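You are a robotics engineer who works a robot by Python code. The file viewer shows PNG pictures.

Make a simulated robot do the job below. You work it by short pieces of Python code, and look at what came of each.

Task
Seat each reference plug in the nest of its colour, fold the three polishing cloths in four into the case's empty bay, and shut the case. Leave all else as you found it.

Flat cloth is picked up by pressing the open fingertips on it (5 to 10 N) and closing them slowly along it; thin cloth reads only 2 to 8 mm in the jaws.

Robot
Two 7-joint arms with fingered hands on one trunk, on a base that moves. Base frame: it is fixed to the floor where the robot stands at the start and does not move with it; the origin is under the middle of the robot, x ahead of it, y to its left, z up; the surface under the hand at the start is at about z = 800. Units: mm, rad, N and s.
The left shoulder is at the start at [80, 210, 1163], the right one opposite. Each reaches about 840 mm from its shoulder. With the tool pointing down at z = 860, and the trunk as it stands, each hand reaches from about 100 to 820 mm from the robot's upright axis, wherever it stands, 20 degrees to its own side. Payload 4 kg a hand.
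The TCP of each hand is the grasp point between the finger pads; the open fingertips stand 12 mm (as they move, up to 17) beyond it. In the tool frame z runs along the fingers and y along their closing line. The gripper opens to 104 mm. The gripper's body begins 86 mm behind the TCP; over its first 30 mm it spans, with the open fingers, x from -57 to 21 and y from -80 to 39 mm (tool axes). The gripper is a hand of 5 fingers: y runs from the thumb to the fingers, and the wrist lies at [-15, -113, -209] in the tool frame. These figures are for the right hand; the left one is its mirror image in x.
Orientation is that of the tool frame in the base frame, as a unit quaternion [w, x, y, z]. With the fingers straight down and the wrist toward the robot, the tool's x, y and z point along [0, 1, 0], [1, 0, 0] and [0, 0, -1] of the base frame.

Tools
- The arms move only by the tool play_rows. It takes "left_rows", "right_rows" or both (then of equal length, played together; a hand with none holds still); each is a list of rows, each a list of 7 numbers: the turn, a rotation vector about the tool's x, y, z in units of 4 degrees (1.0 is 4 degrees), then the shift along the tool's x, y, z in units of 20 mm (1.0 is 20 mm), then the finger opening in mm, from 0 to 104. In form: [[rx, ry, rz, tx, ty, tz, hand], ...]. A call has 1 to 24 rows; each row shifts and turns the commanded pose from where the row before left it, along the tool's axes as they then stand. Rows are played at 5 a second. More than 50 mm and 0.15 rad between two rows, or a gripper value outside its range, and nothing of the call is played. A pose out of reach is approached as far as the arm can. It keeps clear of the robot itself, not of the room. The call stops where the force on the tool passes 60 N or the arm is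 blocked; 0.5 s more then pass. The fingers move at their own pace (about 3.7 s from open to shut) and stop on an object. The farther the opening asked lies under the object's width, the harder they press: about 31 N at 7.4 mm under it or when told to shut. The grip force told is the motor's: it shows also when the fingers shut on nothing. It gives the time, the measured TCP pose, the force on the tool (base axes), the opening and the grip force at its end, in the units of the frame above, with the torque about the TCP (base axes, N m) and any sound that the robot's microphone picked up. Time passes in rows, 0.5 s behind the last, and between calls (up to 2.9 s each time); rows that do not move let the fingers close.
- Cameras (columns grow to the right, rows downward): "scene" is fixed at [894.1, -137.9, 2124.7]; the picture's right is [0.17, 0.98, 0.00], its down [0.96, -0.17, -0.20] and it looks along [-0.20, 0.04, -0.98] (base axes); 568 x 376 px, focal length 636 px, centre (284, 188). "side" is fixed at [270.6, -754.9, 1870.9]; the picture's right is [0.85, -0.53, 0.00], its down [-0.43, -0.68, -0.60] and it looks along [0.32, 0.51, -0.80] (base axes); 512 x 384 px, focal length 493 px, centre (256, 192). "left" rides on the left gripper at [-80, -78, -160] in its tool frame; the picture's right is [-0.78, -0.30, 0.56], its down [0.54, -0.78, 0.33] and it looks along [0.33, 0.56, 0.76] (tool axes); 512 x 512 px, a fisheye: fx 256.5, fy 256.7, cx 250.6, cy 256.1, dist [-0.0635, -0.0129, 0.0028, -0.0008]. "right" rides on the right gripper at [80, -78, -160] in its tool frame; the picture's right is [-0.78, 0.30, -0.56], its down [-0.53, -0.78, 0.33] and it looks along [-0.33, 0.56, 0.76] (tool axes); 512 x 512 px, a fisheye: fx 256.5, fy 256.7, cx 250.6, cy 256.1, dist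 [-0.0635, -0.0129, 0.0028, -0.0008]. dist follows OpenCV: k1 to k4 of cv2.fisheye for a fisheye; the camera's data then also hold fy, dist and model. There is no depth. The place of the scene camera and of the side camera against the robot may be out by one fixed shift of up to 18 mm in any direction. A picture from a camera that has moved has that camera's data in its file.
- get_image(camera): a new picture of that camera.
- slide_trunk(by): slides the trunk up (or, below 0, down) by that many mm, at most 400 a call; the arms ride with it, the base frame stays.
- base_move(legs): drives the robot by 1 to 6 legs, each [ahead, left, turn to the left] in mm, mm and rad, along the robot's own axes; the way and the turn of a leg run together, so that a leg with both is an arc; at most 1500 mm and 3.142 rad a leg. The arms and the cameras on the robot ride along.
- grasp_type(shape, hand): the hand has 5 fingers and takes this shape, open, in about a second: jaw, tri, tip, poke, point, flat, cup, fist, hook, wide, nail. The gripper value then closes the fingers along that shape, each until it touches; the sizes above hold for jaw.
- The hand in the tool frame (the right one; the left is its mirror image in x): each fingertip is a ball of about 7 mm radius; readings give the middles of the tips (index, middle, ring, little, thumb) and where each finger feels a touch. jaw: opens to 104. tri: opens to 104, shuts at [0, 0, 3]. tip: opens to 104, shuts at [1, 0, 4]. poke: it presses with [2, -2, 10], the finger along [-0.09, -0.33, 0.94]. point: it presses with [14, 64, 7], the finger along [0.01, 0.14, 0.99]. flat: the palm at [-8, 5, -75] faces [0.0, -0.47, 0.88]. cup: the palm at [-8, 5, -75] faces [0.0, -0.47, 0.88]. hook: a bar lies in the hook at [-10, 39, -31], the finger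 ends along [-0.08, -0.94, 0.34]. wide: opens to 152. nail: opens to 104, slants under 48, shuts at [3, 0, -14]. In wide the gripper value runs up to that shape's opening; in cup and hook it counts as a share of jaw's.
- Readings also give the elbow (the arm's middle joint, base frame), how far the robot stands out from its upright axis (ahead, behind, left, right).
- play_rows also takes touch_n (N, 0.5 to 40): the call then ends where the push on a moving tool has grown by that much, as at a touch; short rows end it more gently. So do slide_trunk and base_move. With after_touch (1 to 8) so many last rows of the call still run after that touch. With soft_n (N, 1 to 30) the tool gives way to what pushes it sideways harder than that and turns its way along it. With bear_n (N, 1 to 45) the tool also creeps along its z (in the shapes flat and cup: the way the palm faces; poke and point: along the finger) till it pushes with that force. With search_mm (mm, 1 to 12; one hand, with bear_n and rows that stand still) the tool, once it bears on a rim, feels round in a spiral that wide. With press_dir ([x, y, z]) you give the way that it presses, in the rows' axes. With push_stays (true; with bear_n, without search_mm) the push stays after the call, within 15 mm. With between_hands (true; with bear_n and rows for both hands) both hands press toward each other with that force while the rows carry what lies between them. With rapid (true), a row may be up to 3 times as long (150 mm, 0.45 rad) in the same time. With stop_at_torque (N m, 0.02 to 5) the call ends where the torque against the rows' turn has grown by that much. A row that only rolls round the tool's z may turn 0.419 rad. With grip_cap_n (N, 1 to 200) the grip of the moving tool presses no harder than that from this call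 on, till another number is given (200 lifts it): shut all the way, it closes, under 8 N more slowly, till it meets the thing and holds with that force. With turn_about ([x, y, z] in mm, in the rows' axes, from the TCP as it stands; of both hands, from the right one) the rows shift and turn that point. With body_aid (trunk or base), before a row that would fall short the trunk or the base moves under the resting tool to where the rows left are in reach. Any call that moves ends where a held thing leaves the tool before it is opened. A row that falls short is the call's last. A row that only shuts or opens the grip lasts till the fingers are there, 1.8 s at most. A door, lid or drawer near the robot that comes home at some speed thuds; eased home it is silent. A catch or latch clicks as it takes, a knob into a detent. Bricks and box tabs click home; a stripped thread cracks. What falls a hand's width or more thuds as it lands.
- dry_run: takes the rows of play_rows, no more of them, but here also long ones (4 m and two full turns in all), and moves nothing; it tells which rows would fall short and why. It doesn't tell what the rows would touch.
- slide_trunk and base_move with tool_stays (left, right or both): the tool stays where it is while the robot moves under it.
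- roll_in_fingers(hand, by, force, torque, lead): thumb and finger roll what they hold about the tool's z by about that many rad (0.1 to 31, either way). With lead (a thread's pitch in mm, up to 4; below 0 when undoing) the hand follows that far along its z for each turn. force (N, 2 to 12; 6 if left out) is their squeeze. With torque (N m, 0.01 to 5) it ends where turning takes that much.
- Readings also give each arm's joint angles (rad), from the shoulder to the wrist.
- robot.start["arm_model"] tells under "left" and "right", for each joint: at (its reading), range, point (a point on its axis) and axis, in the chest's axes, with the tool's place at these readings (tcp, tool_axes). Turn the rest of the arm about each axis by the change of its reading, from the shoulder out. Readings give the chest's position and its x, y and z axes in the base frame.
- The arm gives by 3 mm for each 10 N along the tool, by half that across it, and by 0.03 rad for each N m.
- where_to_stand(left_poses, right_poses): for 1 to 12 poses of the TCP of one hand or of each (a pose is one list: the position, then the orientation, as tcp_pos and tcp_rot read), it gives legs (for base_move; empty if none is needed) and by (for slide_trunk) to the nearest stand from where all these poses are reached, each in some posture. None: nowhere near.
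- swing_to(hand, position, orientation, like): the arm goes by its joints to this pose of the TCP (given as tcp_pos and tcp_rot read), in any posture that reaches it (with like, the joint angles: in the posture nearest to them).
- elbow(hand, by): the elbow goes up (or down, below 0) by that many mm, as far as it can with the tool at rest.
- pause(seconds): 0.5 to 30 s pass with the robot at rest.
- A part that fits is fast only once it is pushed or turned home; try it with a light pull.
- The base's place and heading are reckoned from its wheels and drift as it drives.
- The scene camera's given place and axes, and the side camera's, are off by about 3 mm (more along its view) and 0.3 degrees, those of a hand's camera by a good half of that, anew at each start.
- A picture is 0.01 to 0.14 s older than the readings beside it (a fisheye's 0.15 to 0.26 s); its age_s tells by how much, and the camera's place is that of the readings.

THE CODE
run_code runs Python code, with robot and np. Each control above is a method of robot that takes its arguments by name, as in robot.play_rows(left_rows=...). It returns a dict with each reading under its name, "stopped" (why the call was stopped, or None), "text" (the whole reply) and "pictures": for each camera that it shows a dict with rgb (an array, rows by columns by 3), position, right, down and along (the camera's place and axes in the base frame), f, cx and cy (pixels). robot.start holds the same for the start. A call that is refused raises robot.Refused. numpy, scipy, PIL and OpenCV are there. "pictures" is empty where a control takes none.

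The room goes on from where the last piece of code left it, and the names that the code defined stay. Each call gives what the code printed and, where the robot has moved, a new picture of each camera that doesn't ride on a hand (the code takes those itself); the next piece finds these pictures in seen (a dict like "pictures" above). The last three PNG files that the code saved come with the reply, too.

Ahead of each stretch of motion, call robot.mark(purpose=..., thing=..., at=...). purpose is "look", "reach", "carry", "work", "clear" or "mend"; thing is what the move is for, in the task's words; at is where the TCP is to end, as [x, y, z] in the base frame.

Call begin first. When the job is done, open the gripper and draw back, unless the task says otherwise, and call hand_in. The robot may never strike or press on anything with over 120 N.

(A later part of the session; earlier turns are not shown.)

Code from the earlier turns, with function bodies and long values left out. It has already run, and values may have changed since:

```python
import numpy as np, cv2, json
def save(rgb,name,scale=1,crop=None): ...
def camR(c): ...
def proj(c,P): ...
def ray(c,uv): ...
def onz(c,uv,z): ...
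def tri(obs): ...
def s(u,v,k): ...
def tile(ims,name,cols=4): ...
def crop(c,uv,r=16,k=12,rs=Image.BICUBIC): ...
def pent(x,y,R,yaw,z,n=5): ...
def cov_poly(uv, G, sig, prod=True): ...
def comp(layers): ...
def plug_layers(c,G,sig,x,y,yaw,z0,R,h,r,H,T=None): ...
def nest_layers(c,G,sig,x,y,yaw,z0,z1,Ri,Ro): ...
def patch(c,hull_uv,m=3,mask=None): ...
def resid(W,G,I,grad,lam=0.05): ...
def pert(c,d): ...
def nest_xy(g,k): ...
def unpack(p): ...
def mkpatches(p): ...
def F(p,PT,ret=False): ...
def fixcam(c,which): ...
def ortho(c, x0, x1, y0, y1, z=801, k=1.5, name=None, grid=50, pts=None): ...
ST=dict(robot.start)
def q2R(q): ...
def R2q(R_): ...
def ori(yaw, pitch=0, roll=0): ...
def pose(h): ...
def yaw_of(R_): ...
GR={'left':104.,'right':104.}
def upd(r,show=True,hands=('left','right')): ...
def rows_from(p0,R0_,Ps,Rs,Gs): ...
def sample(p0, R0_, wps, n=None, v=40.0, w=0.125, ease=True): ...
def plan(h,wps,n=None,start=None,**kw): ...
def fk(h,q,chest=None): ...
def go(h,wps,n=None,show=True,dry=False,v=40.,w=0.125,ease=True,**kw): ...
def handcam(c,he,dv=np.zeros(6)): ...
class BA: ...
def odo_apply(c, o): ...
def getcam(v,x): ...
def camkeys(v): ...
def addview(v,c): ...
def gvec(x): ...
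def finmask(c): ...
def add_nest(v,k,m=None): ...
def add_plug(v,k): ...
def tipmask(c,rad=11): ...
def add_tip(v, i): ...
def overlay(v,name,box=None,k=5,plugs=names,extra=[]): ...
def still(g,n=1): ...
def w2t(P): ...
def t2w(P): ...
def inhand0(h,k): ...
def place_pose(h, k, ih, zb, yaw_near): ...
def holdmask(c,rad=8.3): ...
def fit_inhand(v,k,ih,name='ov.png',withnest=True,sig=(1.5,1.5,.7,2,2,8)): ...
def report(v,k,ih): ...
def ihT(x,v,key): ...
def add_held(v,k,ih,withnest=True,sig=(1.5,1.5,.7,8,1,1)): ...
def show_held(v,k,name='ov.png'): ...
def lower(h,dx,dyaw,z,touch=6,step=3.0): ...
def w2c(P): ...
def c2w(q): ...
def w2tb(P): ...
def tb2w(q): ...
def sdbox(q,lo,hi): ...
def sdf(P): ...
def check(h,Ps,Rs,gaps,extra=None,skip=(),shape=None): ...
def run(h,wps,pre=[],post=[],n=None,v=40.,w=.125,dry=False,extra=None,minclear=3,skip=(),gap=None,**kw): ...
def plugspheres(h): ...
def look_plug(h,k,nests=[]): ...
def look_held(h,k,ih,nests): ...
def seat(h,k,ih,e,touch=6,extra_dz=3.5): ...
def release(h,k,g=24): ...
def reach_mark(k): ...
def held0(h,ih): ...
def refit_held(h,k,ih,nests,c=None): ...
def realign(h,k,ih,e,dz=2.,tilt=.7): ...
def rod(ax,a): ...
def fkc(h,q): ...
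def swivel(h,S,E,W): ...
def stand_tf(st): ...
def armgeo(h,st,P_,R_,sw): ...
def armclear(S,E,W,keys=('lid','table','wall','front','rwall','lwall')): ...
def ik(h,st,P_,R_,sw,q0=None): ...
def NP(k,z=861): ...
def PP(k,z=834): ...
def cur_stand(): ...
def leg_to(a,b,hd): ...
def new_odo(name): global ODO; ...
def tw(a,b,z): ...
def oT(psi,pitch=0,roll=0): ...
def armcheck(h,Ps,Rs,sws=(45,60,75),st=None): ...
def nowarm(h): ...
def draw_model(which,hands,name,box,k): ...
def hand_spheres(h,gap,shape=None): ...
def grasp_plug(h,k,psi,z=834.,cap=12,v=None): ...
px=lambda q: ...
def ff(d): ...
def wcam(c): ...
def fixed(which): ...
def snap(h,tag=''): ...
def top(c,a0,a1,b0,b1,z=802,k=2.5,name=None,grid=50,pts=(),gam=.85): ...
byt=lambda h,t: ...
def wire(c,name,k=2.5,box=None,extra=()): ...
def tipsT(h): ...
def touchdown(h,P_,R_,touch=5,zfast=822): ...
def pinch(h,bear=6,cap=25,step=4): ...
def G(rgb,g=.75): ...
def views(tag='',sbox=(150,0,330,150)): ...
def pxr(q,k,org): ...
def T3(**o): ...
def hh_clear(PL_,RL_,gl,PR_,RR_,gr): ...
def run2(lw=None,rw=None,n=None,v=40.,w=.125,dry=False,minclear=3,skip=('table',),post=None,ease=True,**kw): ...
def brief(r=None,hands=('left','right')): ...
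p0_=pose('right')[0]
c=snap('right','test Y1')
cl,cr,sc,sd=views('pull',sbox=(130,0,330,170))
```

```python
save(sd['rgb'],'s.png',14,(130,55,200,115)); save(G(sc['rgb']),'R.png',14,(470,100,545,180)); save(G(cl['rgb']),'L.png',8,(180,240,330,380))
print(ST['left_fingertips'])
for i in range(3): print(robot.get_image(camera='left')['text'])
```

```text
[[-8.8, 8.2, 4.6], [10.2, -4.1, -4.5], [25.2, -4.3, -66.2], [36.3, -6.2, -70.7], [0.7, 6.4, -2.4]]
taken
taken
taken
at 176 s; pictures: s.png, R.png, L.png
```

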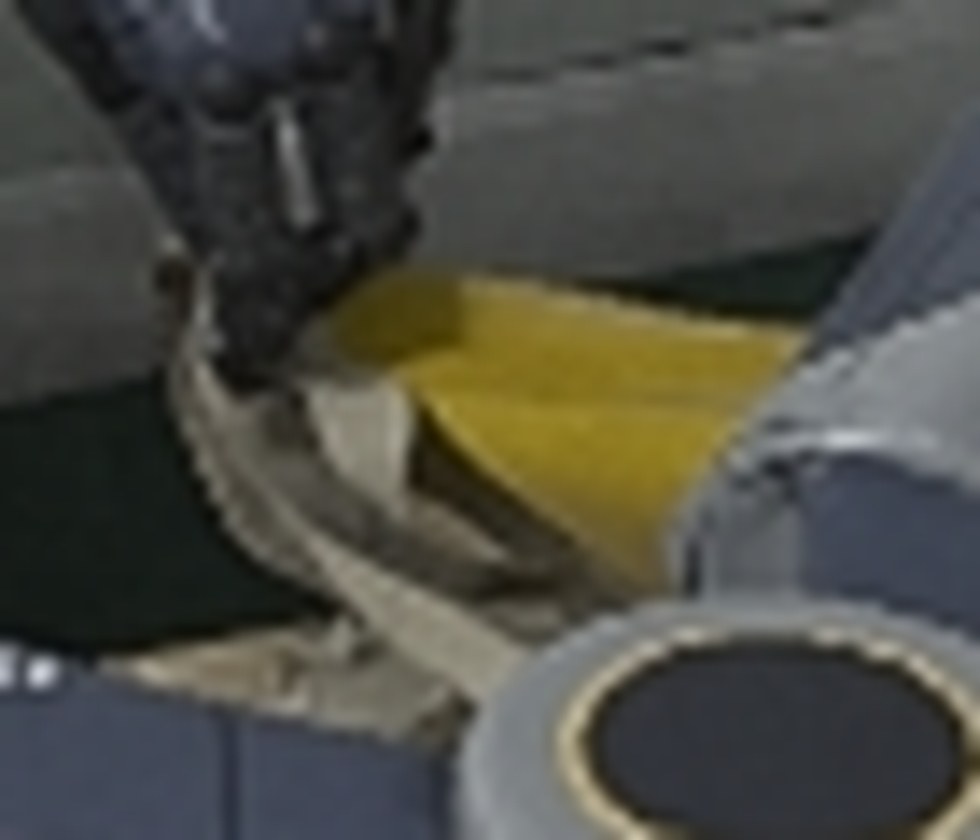

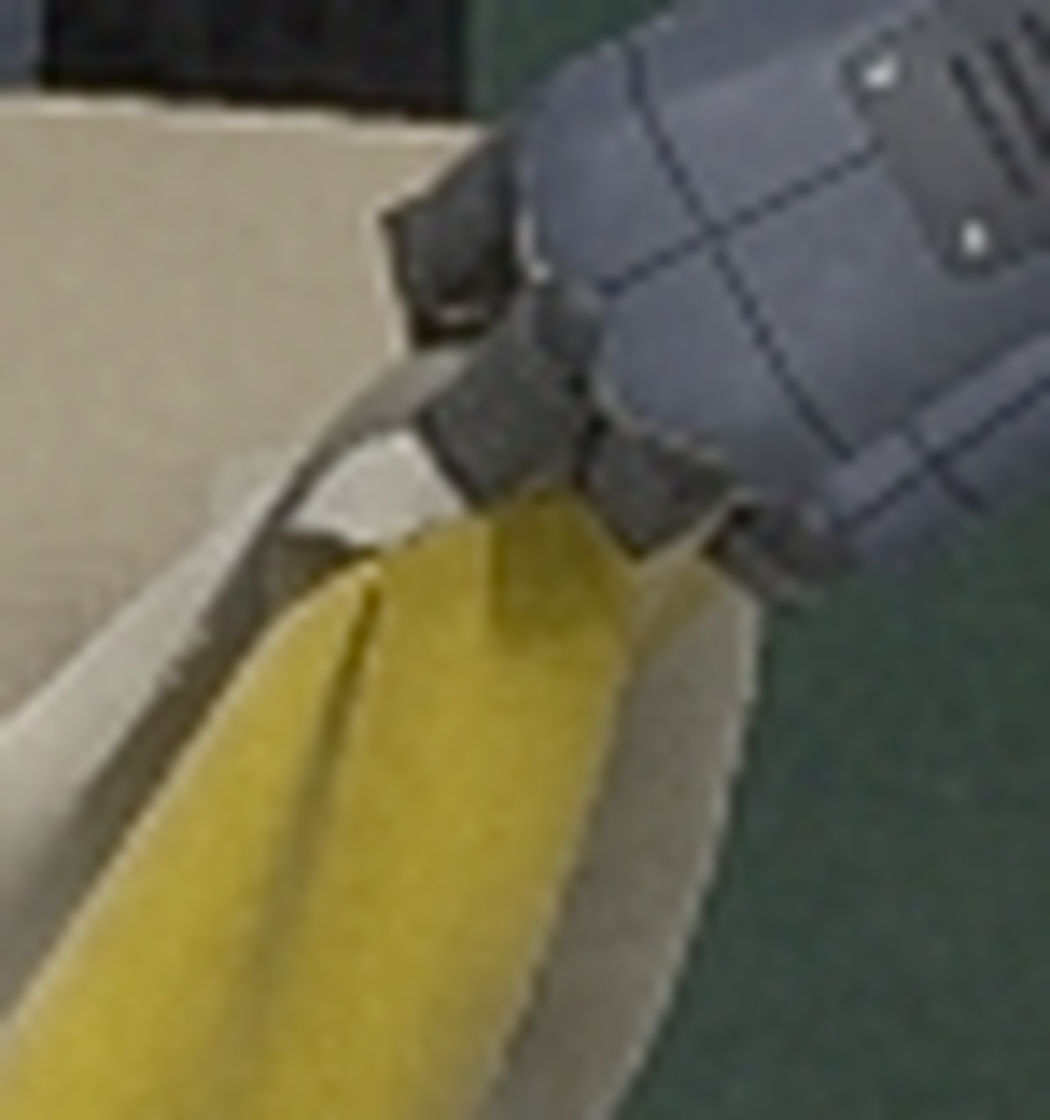

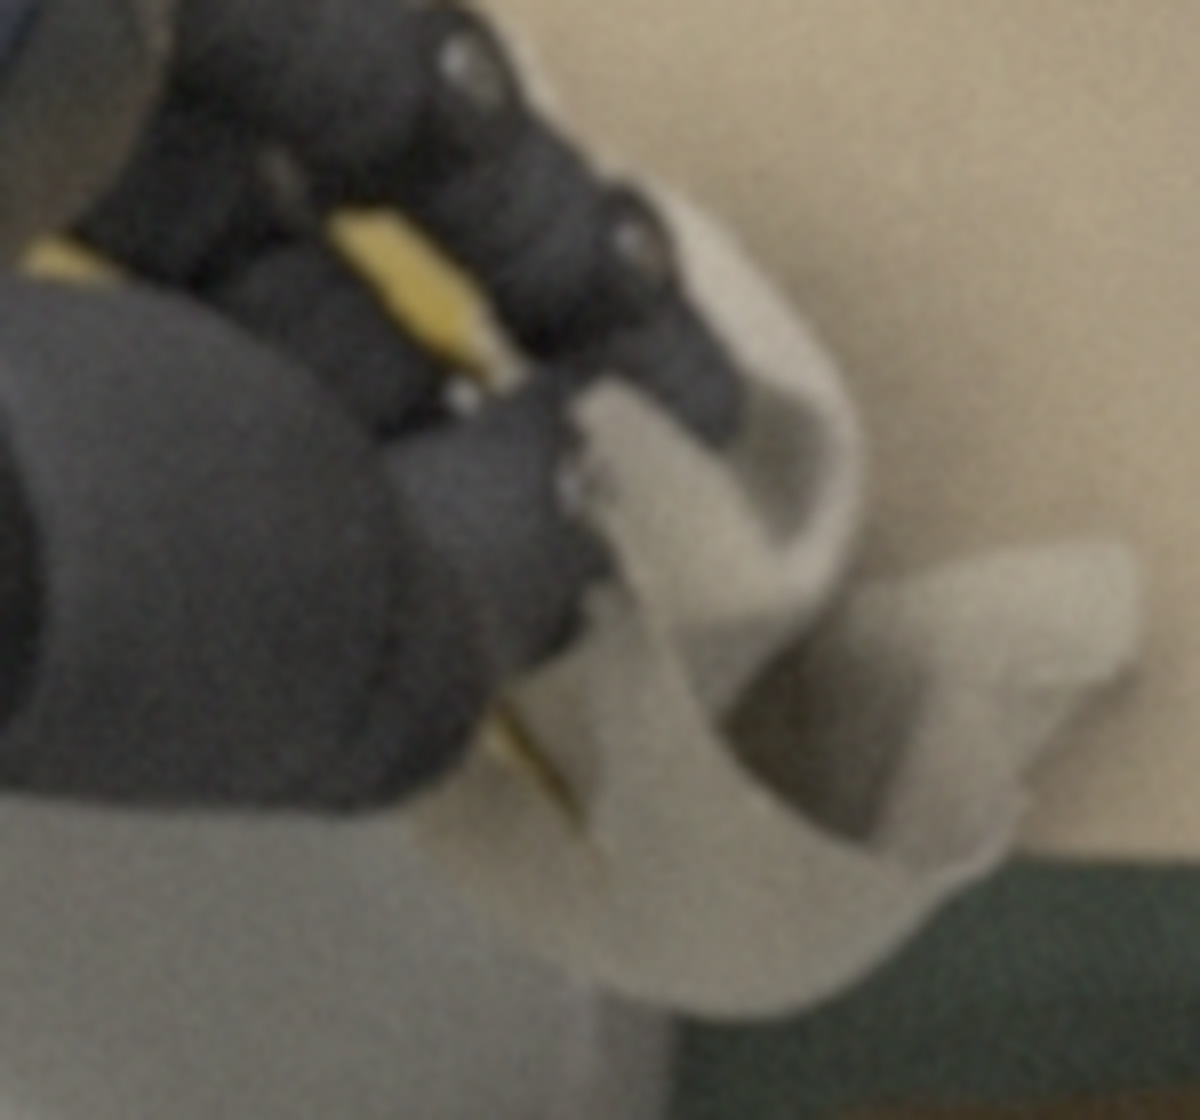

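```python
run2(lw=[(tw(52,860,910),oT(-62)),(tw(38,835,905),oT(-62))],rw=[(tw(363,762,869),oT(10)),(tw(380,762,869),oT(10))],v=8,touch_n=9)
print(np.linalg.norm(pose('left')[0]-pose('right')[0]))
cl,cr,sc,sd=views('pull2',sbox=(110,0,310,170))
```

```text
left clear {} arm {65: (262.0, 'table', 12), 80: (266.0, 'table', 11)} Dmax 216
right clear {} arm {78: (68.0, 'lid', 11), 93: (68.0, 'lid', 11)} Dmax 483
13 rows; hands apart (124, 1, (42, 24, -76), (86, -88, -173)) ['every row is in reach']
t 180.2 stopped None []
   left T [ 41.2 835.4 904.8] psi -61.6 F [8.1, -0.9, -0.4] gap 0.4 grip 25.0 sw 75 tips [[-8.5, 9.1, 4.8], [1.6, 7.9, -2.5]]
   right T [378.2 762.4 867.7] psi 9.8 F [-7.0, 4.0, 3.6] gap 6.5 grip 11.6 sw 93 tips [[1.8, 4.7, 2.9], [1.4, -10.2, 2.2]]
346.7944780413898
at 181 s; pictures: scene, side, hands.png, fixed.png
```

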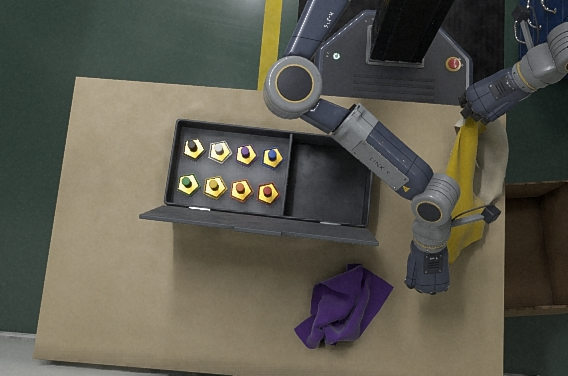

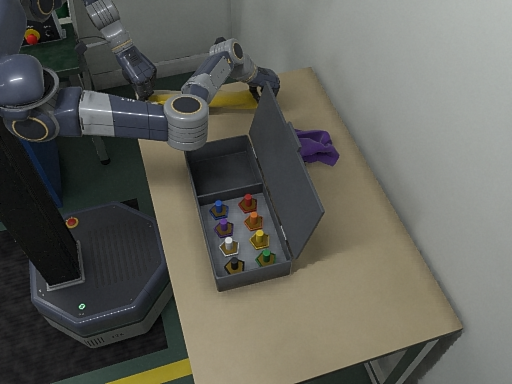

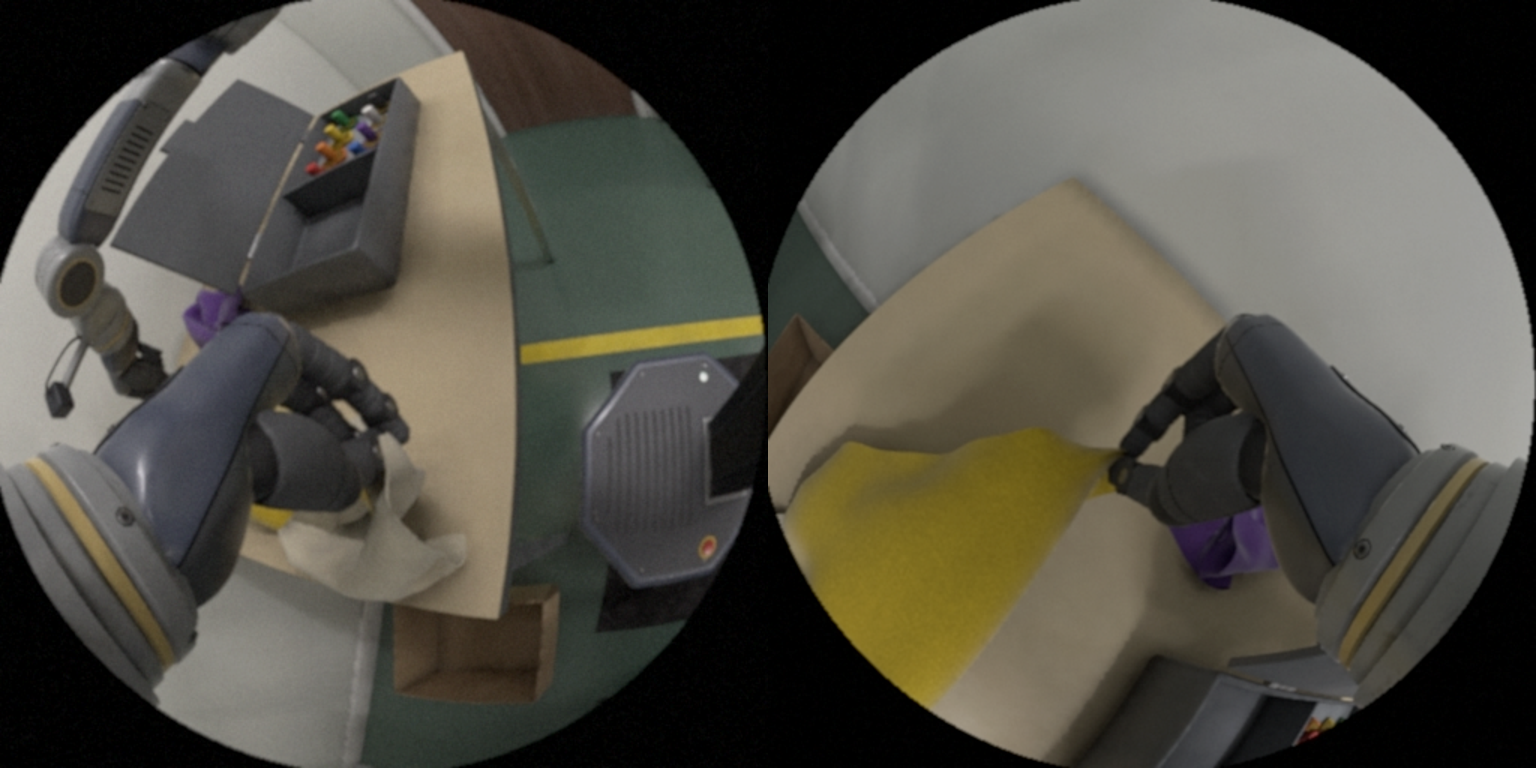

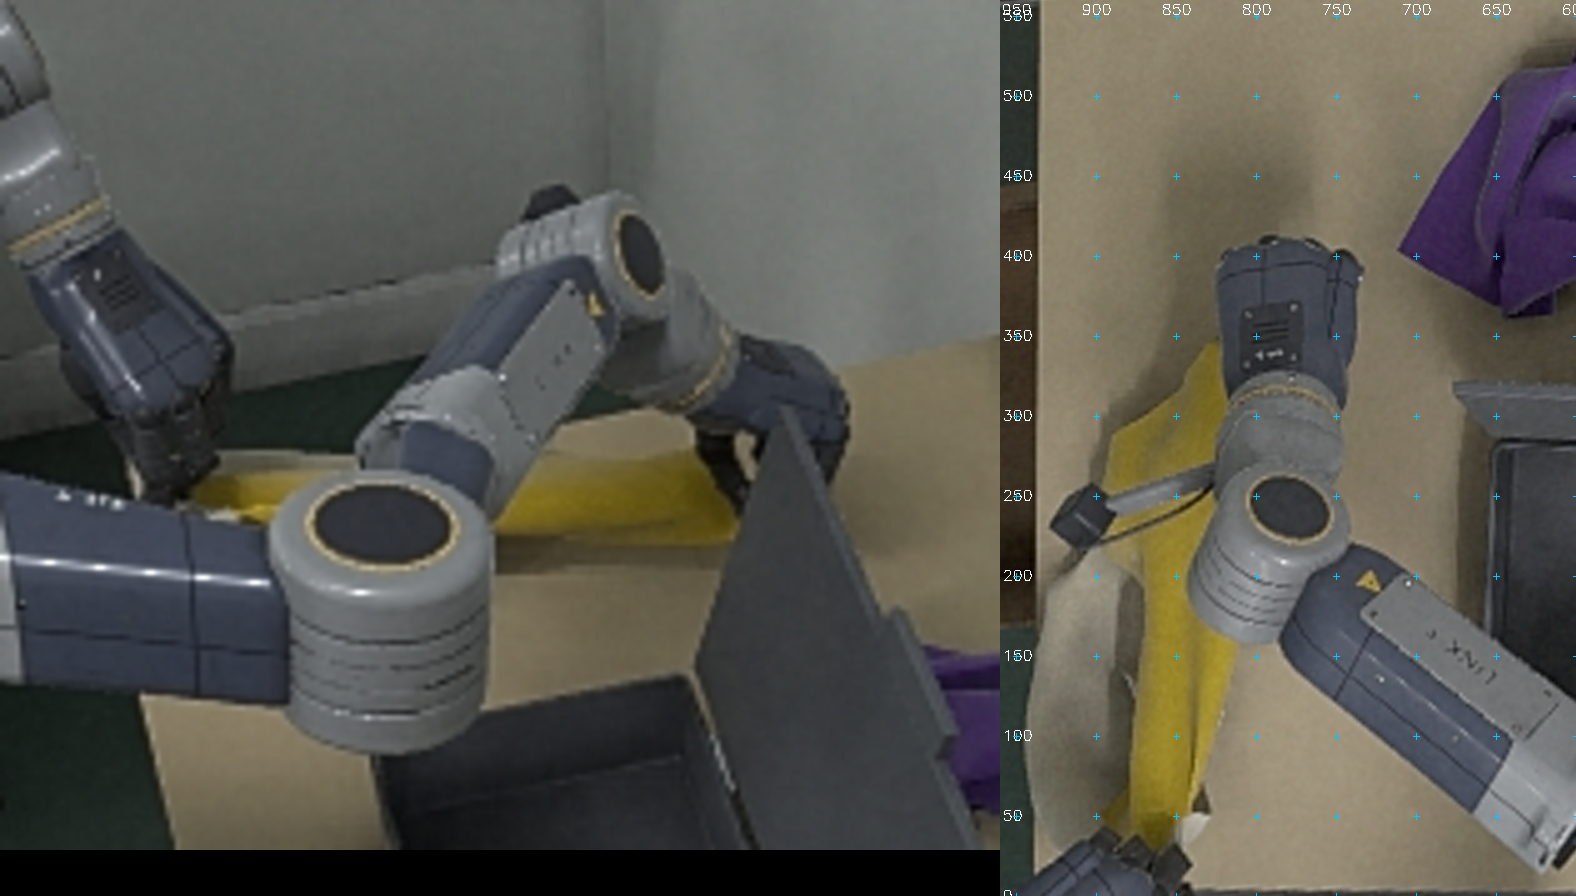

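```python
robot.mark(purpose='carry',thing='white polishing cloth',at=[float(x) for x in tw(350,835,835)])
lw=[(tw(130,905,990),oT(-52)),(tw(330,905,1085),oT(-32,10)),(tw(515,835,1100),oT(-15,25))]
rw=[(tw(335,730,945),oT(15)),(tw(262,705,1015),oT(25)),(tw(280,715,1040),oT(25))]
n=20; a=plan('left',lw,n)[1]; b=plan('right',rw,n)[1]; print(np.linalg.norm(a-b,axis=1).round())
run2(lw,rw,n=n)
cl,cr,sc,sd=views('swap',sbox=(150,0,350,170))
```

```text
[342. 332. 320. 308. 294. 277. 261. 245. 232. 223. 218. 219. 224. 232. 244. 256. 263. 266. 269. 271.]
left clear {} arm {60: (223.0, 'wall', 19), 75: (223.0, 'wall', 19)} Dmax 525
right clear {'lid': (22.8, 8, (-42, -5, -98))} arm {78: (70.0, 'lid', 0), 93: (70.0, 'lid', 0)} Dmax 480
20 rows; hands apart (65, 7, (-6, 24, -76), (86, -88, -173)) ['every row is in reach']
t 185.7 stopped None []
   left T [ 513.1  833.7 1097.5] psi -15.2 F [-2.2, 1.8, -2.9] gap 0.0 grip 25.0 sw 81 tips [[-8.5, 9.1, 4.8], [1.6, 7.9, -2.5]]
   right T [ 281.3  714.5 1039.5] psi 24.7 F [0.8, 0.2, 2.3] gap 5.4 grip 12.1 sw 93 tips [[1.9, 5.2, 2.1], [1.0, -6.6, 1.6]]
at 187 s; pictures: scene, side, hands.png, fixed.png
```

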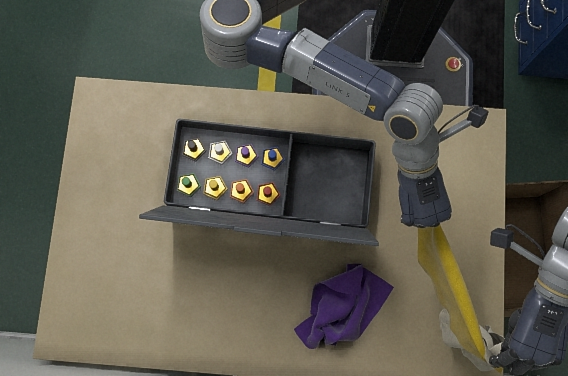

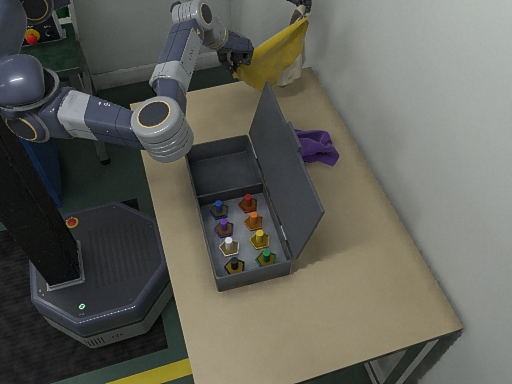

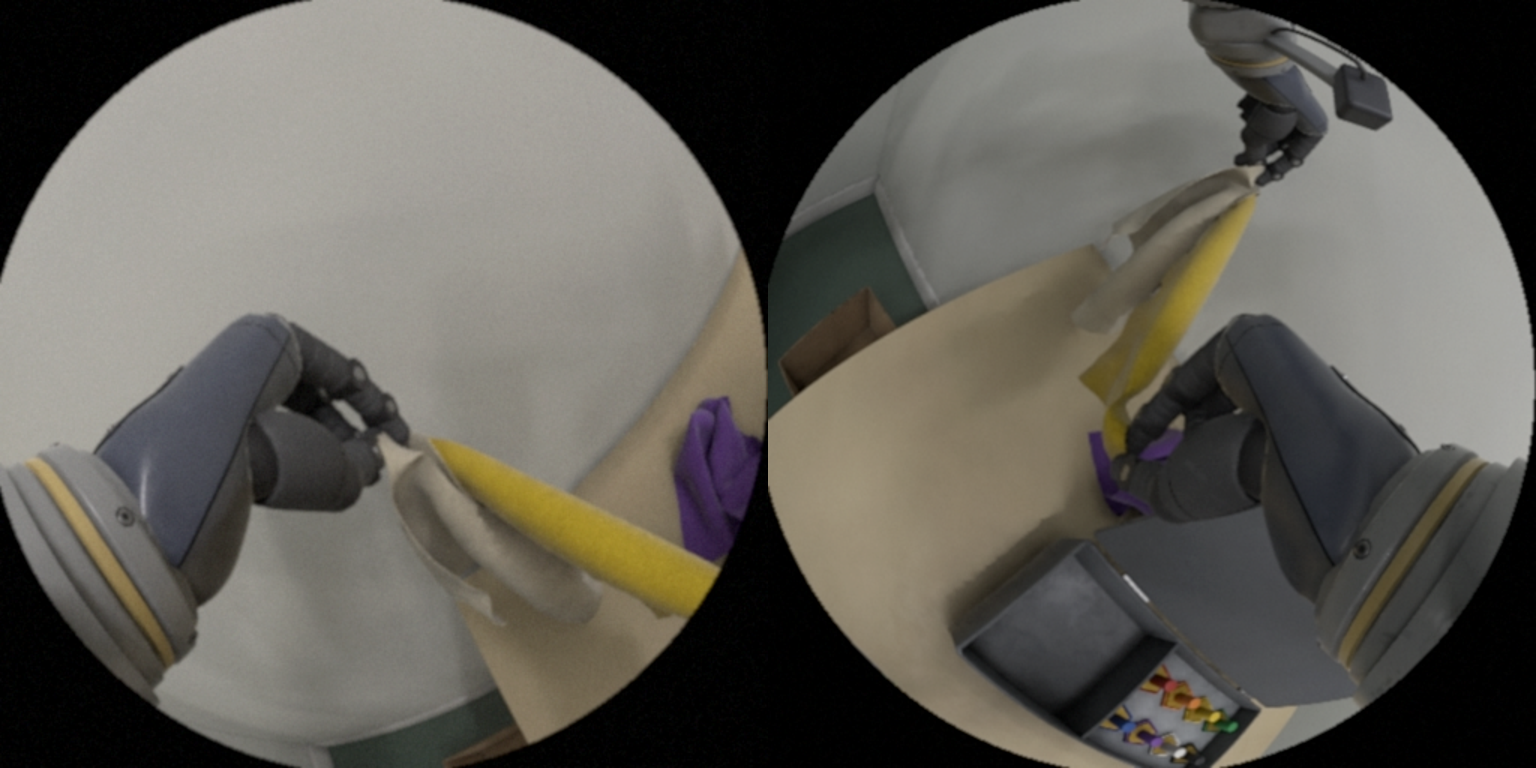

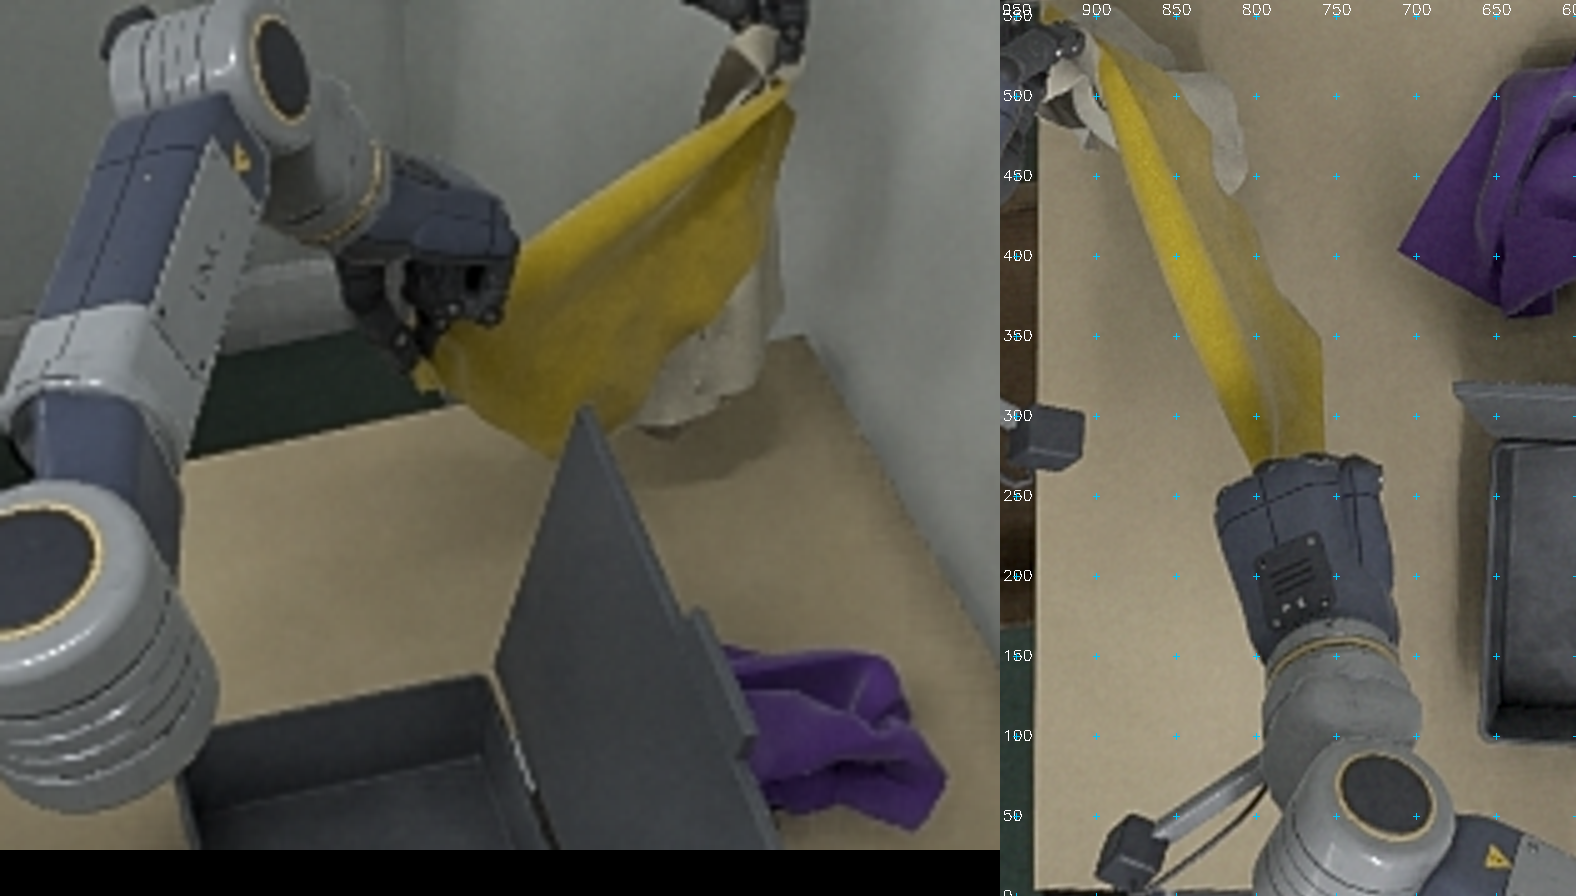

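```python
lw=[(tw(515,835,1020),oT(-15,20)),(tw(460,835,910),oT(-25,10)),(tw(370,835,832),oT(-35))]
rw=[(tw(268,712,1000),oT(25)),(tw(215,712,945),oT(28)),(tw(130,720,905),oT(30))]
n=13; a=plan('left',lw,n)[1]; b=plan('right',rw,n)[1]; print(np.linalg.norm(a-b,axis=1).round())
run2(lw,rw,n=n)
robot.mark(purpose='clear',thing='white polishing cloth',at=[float(x) for x in tw(365,850,890)])
upd(robot.play_rows(left_rows=still(45,2)),False); GR['left']=45
run2(lw=[(tw(368,850,890),oT(-35),45)],v=25)
cl,cr,sc,sd=views('released',sbox=(130,0,330,170))
```

```text
[268. 272. 278. 285. 288. 288. 287. 287. 285. 283. 280. 277. 276.]
left clear {} arm {66: (193.0, 'table', 12), 81: (193.0, 'table', 12)} Dmax 535
right clear {} arm {78: (172.0, 'front', 12), 93: (187.0, 'lid', 3)} Dmax 377
13 rows; hands apart (85, 1, (-86, -88, -173), (6, 24, -76)) ['every row is in reach']
t 191.2 stopped None []
   left T [370.1 834.8 831.8] psi -34.7 F [-0.1, 0.6, 0.9] gap 0.0 grip 24.2 sw 81 tips [[-9.0, 7.7, 4.3], [1.6, 7.9, -2.5]]
   right T [129.2 720.  905.1] psi 30.2 F [1.7, -0.5, 1.5] gap 5.0 grip 12.0 sw 91 tips [[1.9, 5.2, 2.1], [1.0, -6.6, 1.6]]
left clear {} arm {66: (200.0, 'table', 0), 81: (200.0, 'table', 0)} Dmax 482
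5 rows; hands apart (90, 0, (-86, -88, -173), (6, 24, -76)) ['every row is in reach']
t 194.0 stopped None []
   left T [367.8 849.8 890.5] psi -35.2 F [0.7, 0.8, -2.0] gap 46.4 grip 0.0 sw 80 tips [[-8.9, 30.8, 4.0], [0.2, -31.1, 2.6]]
at 194 s; pictures: scene, side, hands.png, fixed.png
```

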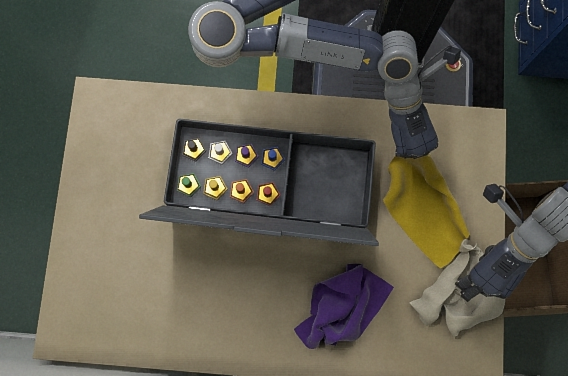

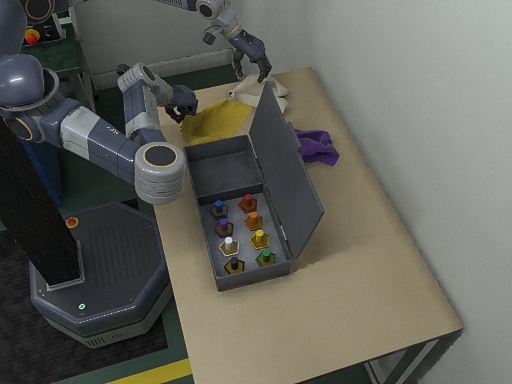

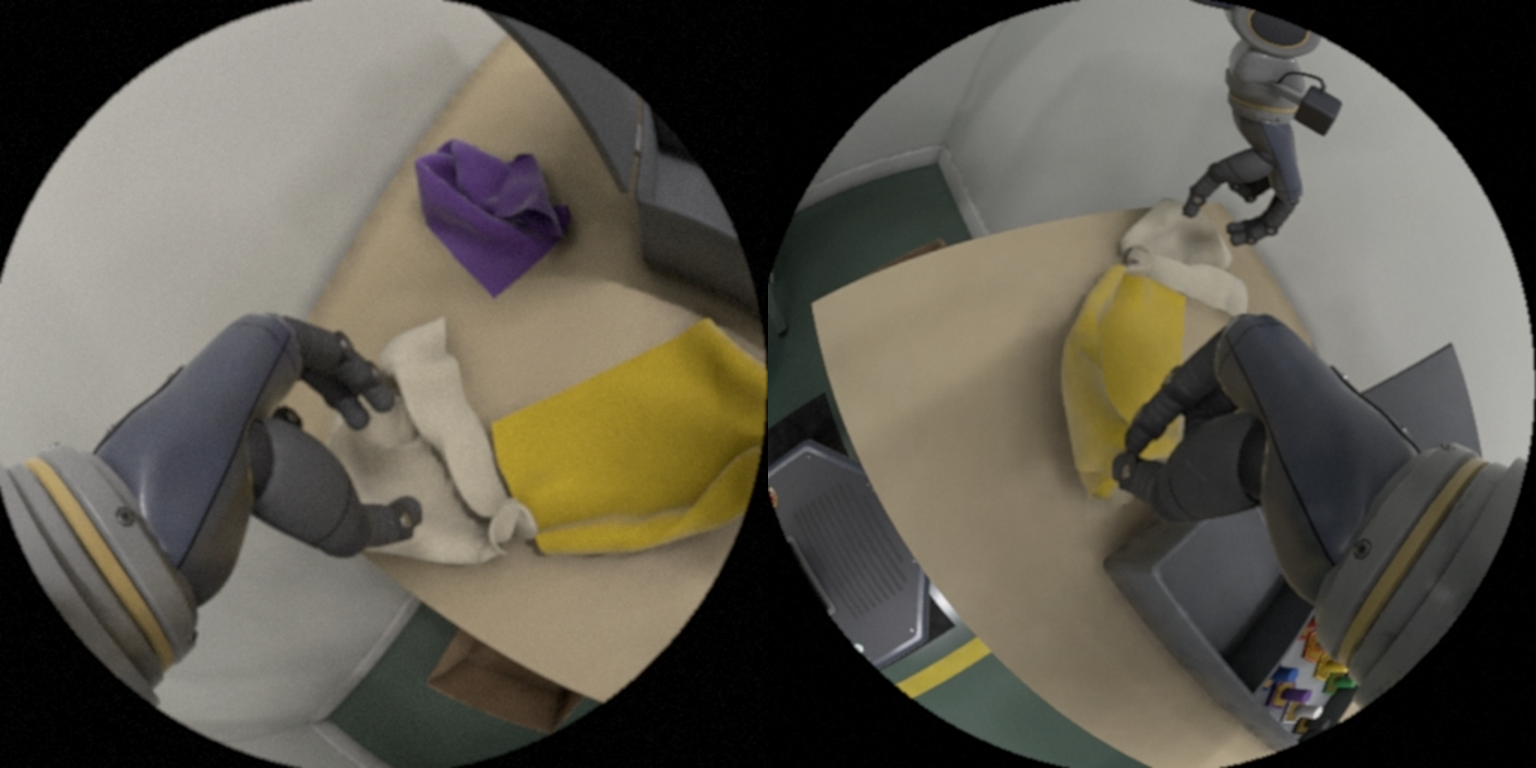

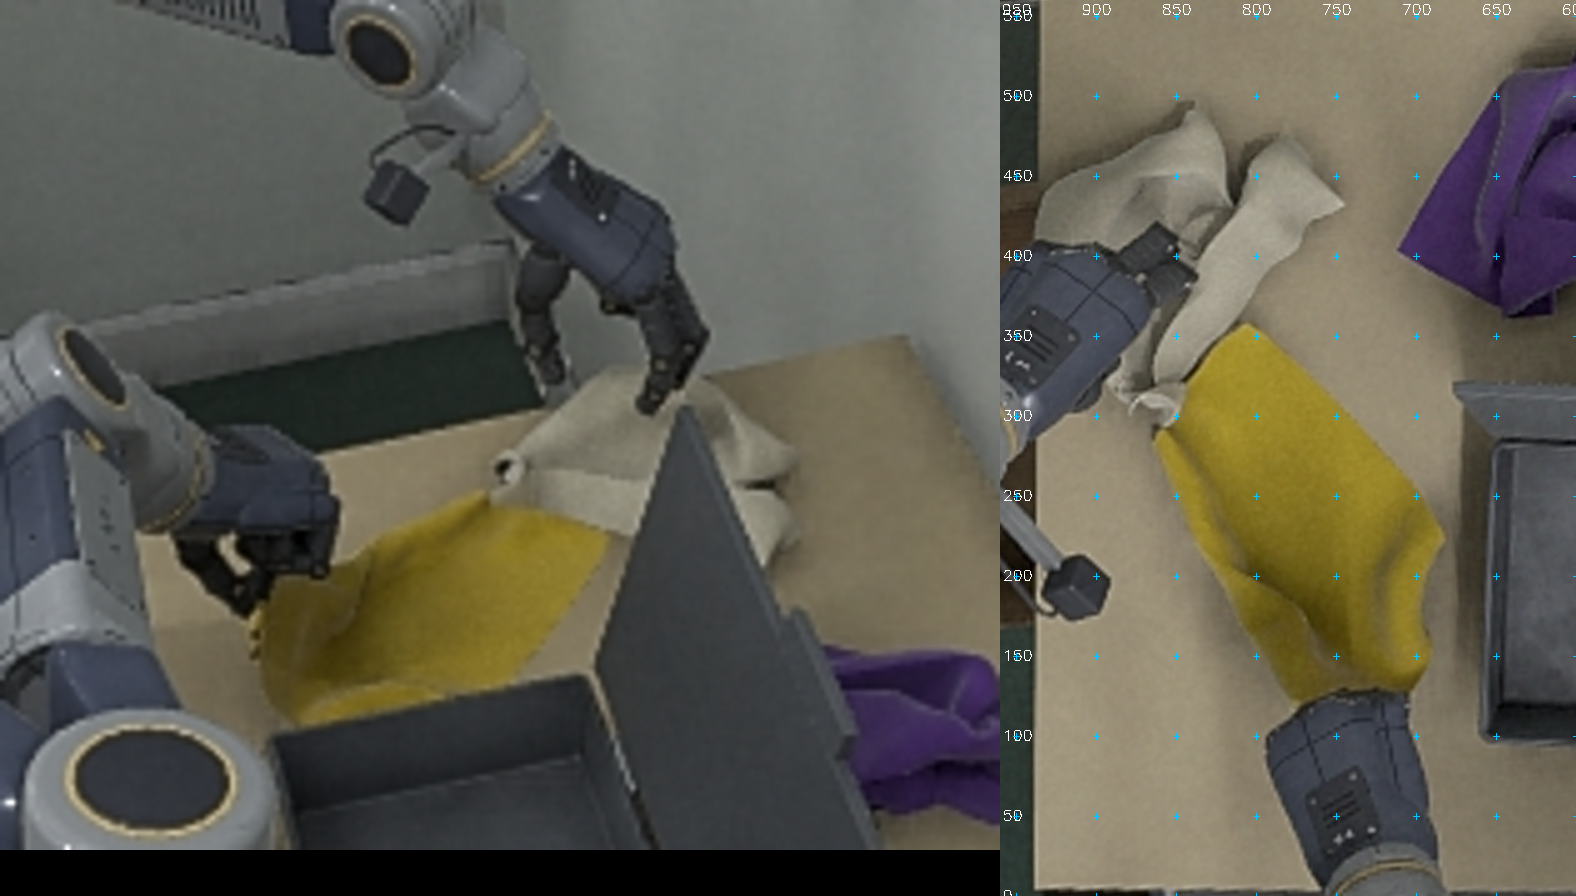

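```python
save(G(cl['rgb']),'a.png',12,(300,305,390,390))
robot.mark(purpose='mend',thing='yellow polishing cloth',at=[float(x) for x in tw(75,705,930)])
run2(rw=[(tw(72,703,935),oT(30))],v=20)
cl,cr,sc,sd=views('test',sbox=(130,0,330,170))
```

```text
right clear {} arm {76: (167.0, 'front', 0), 91: (212.0, 'front', 0)} Dmax 230
6 rows; hands apart (119, 0, (-86, -88, -173), (6, 24, -76)) ['every row is in reach']
t 195.6 stopped None []
   right T [ 71.6 703.4 935. ] psi 29.7 F [-0.6, -0.1, 1.2] gap 5.0 grip 12.3 sw 91 tips [[1.9, 5.2, 2.1], [1.0, -6.6, 1.6]]
at 196 s; pictures: scene, side, a.png, hands.png, fixed.png
```

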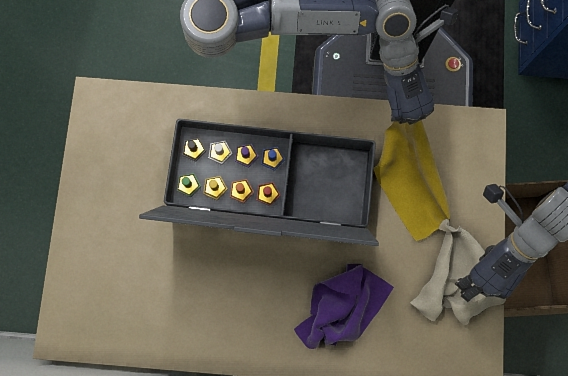

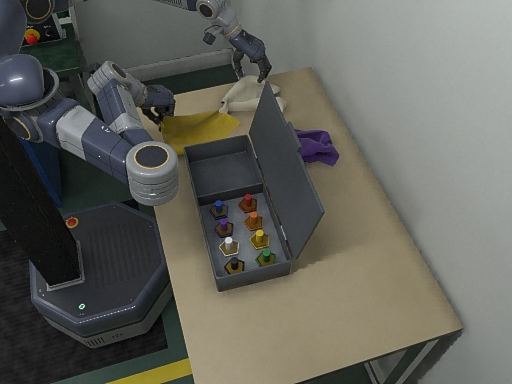

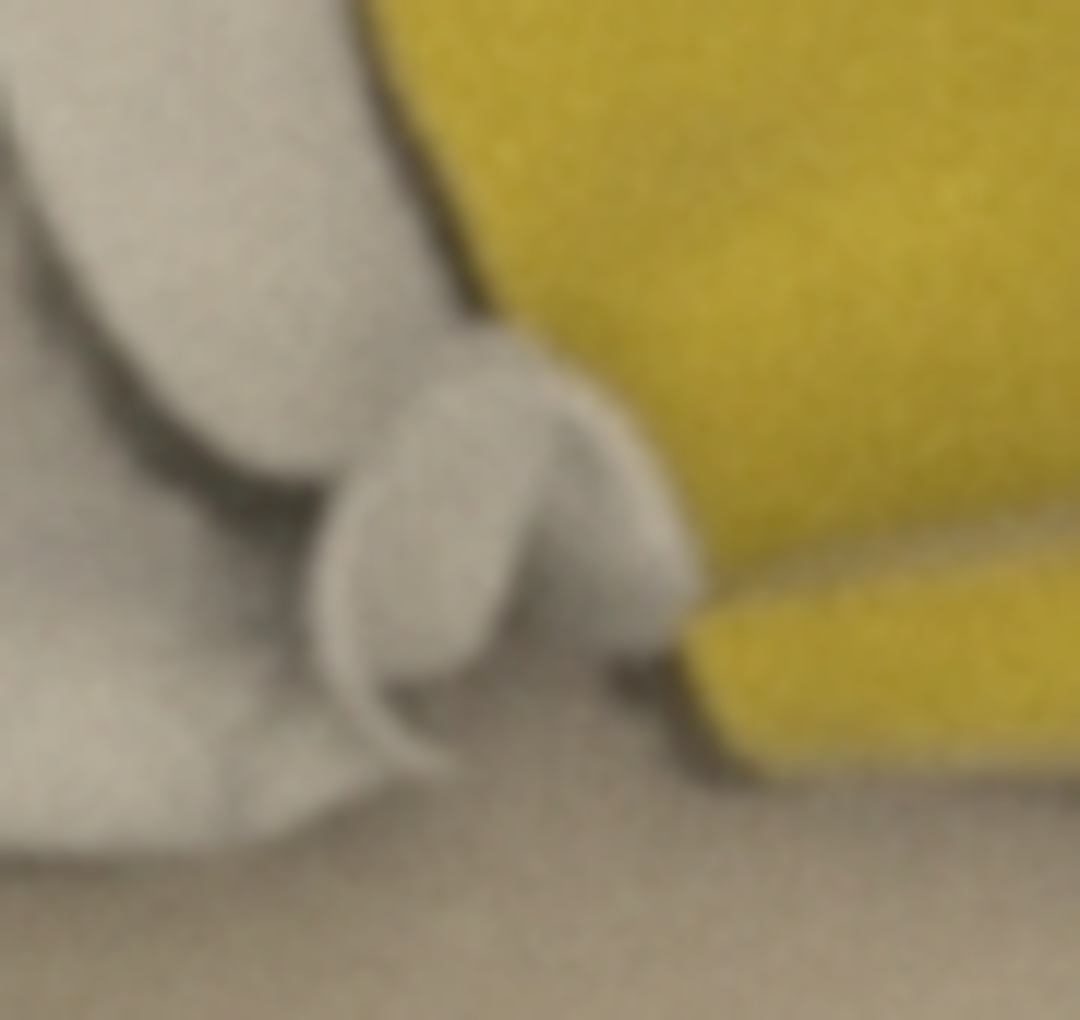

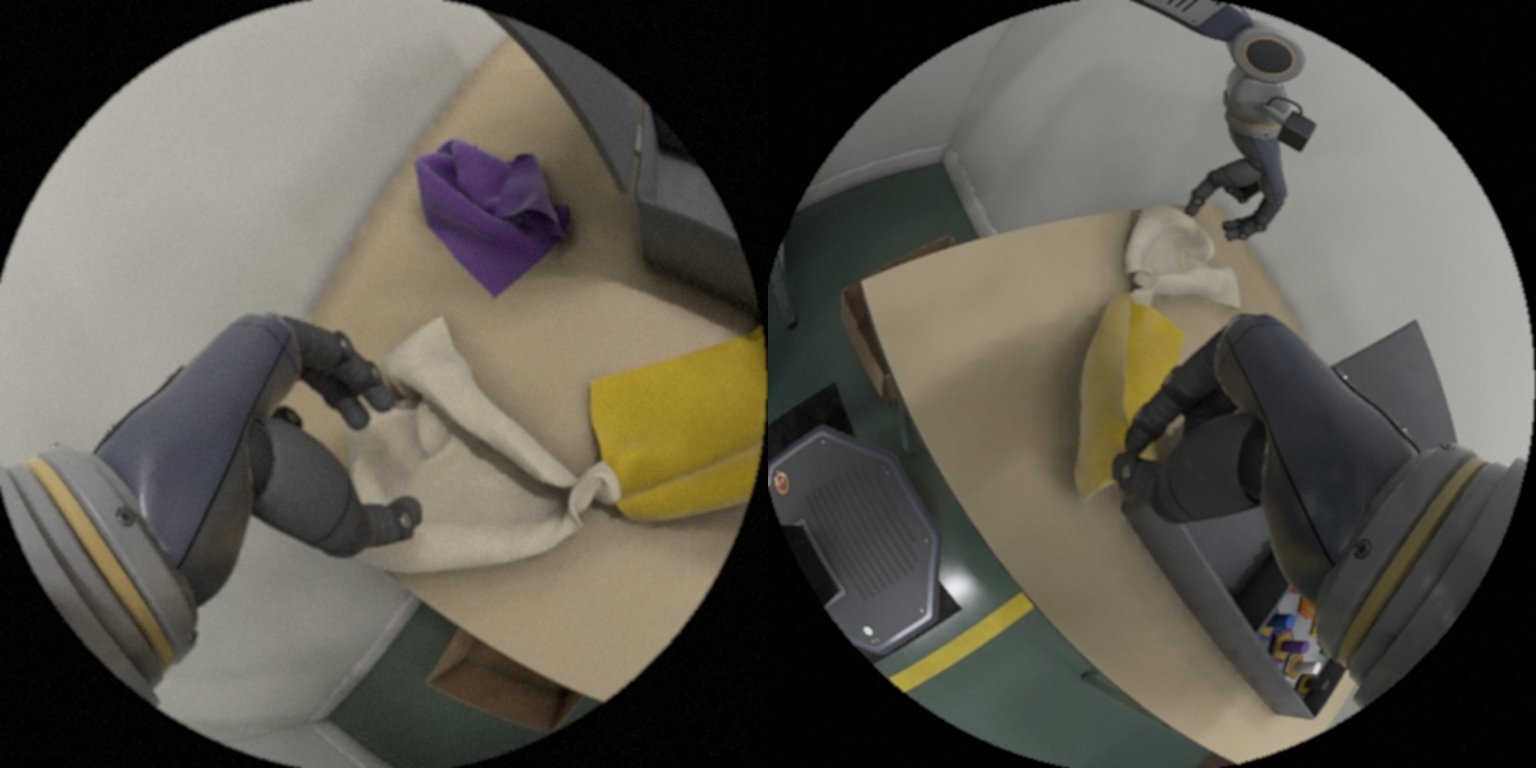

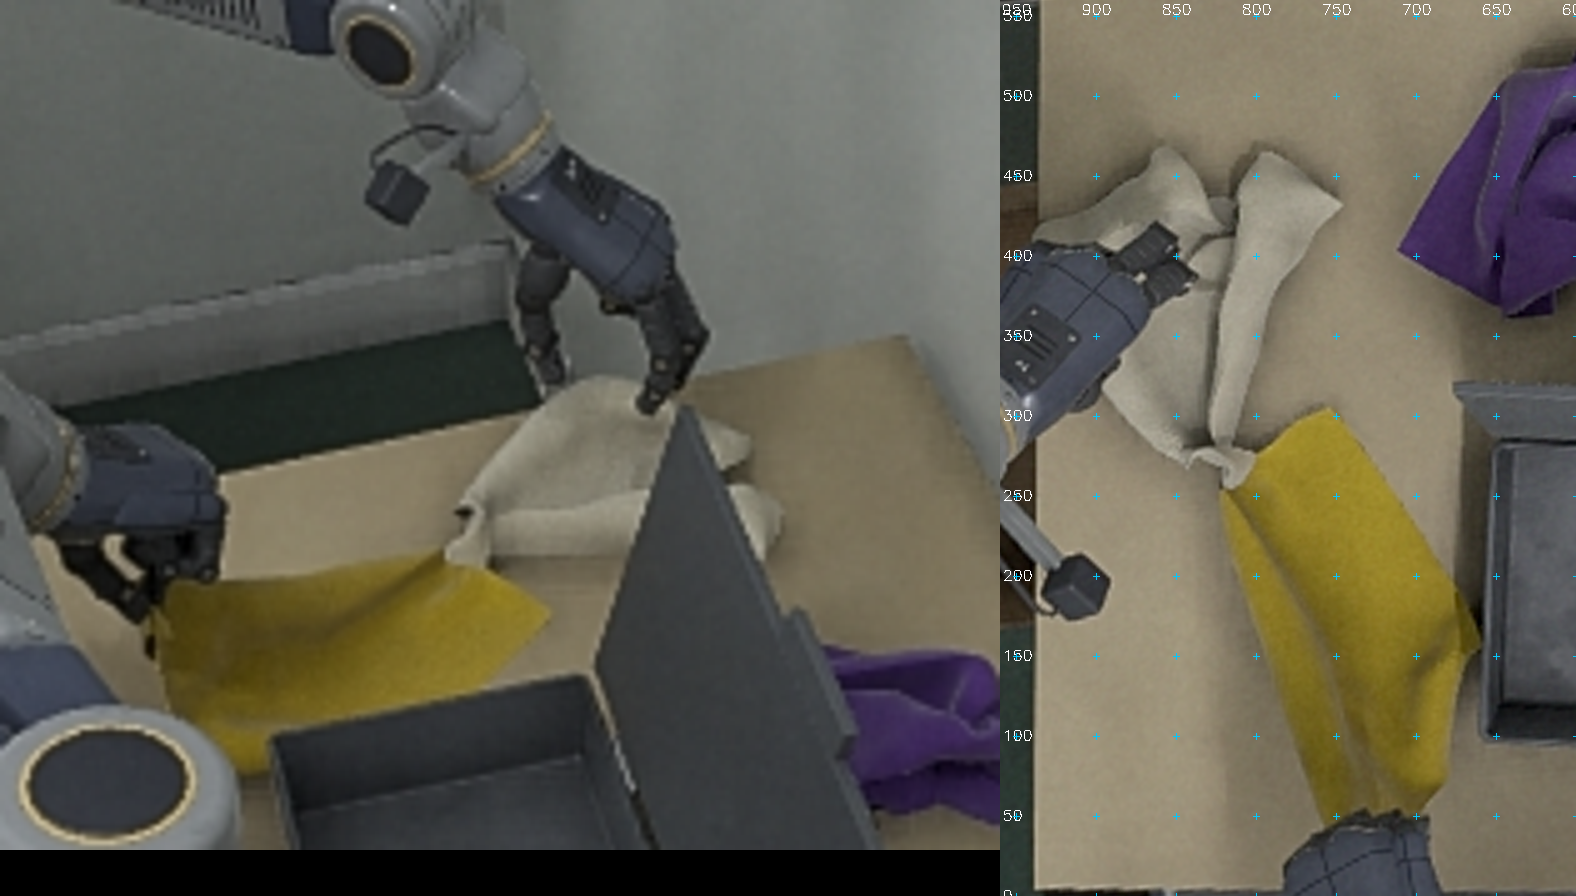

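```python
upd(robot.grasp_type(shape='tip',hand='left'),False); GR['left']=104
robot.mark(purpose='mend',thing='white polishing cloth',at=[float(x) for x in tw(315,842,815)])
run2(lw=[(tw(318,845,852),oT(-45),36)],n=9)
cl=snap('left','joint'); cr=snap('right','joint')
uv=proj(wcam(cl),tb2w([268,812,810]))[0]; print(uv)
save(G(cl['rgb'],.9),'a.png',12,(int(uv[0])-50,int(uv[1])-45,int(uv[0])+50,int(uv[1])+45))
uv=proj(wcam(cr),tb2w([268,812,810]))[0]
save(G(cr['rgb'],.9),'b.png',16,(int(uv[0])-35,int(uv[1])-30,int(uv[0])+35,int(uv[1])+30))
top(wcam(cl),200,420,740,930,z=808,k=5,name='c.png',grid=25,pts=tipsT('left')[[0,4]])
```

```text
left clear {} arm {65: (213.0, 'table', 8), 80: (213.0, 'table', 8)} Dmax 467
9 rows; hands apart (123, 8, (-86, -88, -173), (6, 24, -76)) ['every row is in reach']
t 198.9 stopped None []
   left T [318.6 845.2 852. ] psi -44.8 F [-0.4, 1.6, -1.6] gap 33.5 grip 0.1 sw 79 tips [[-0.4, 24.1, 4.3], [0.1, -26.4, 2.8]]
[346.72 290.12]
at 199 s; pictures: scene, side, a.png, b.png, c.png
```

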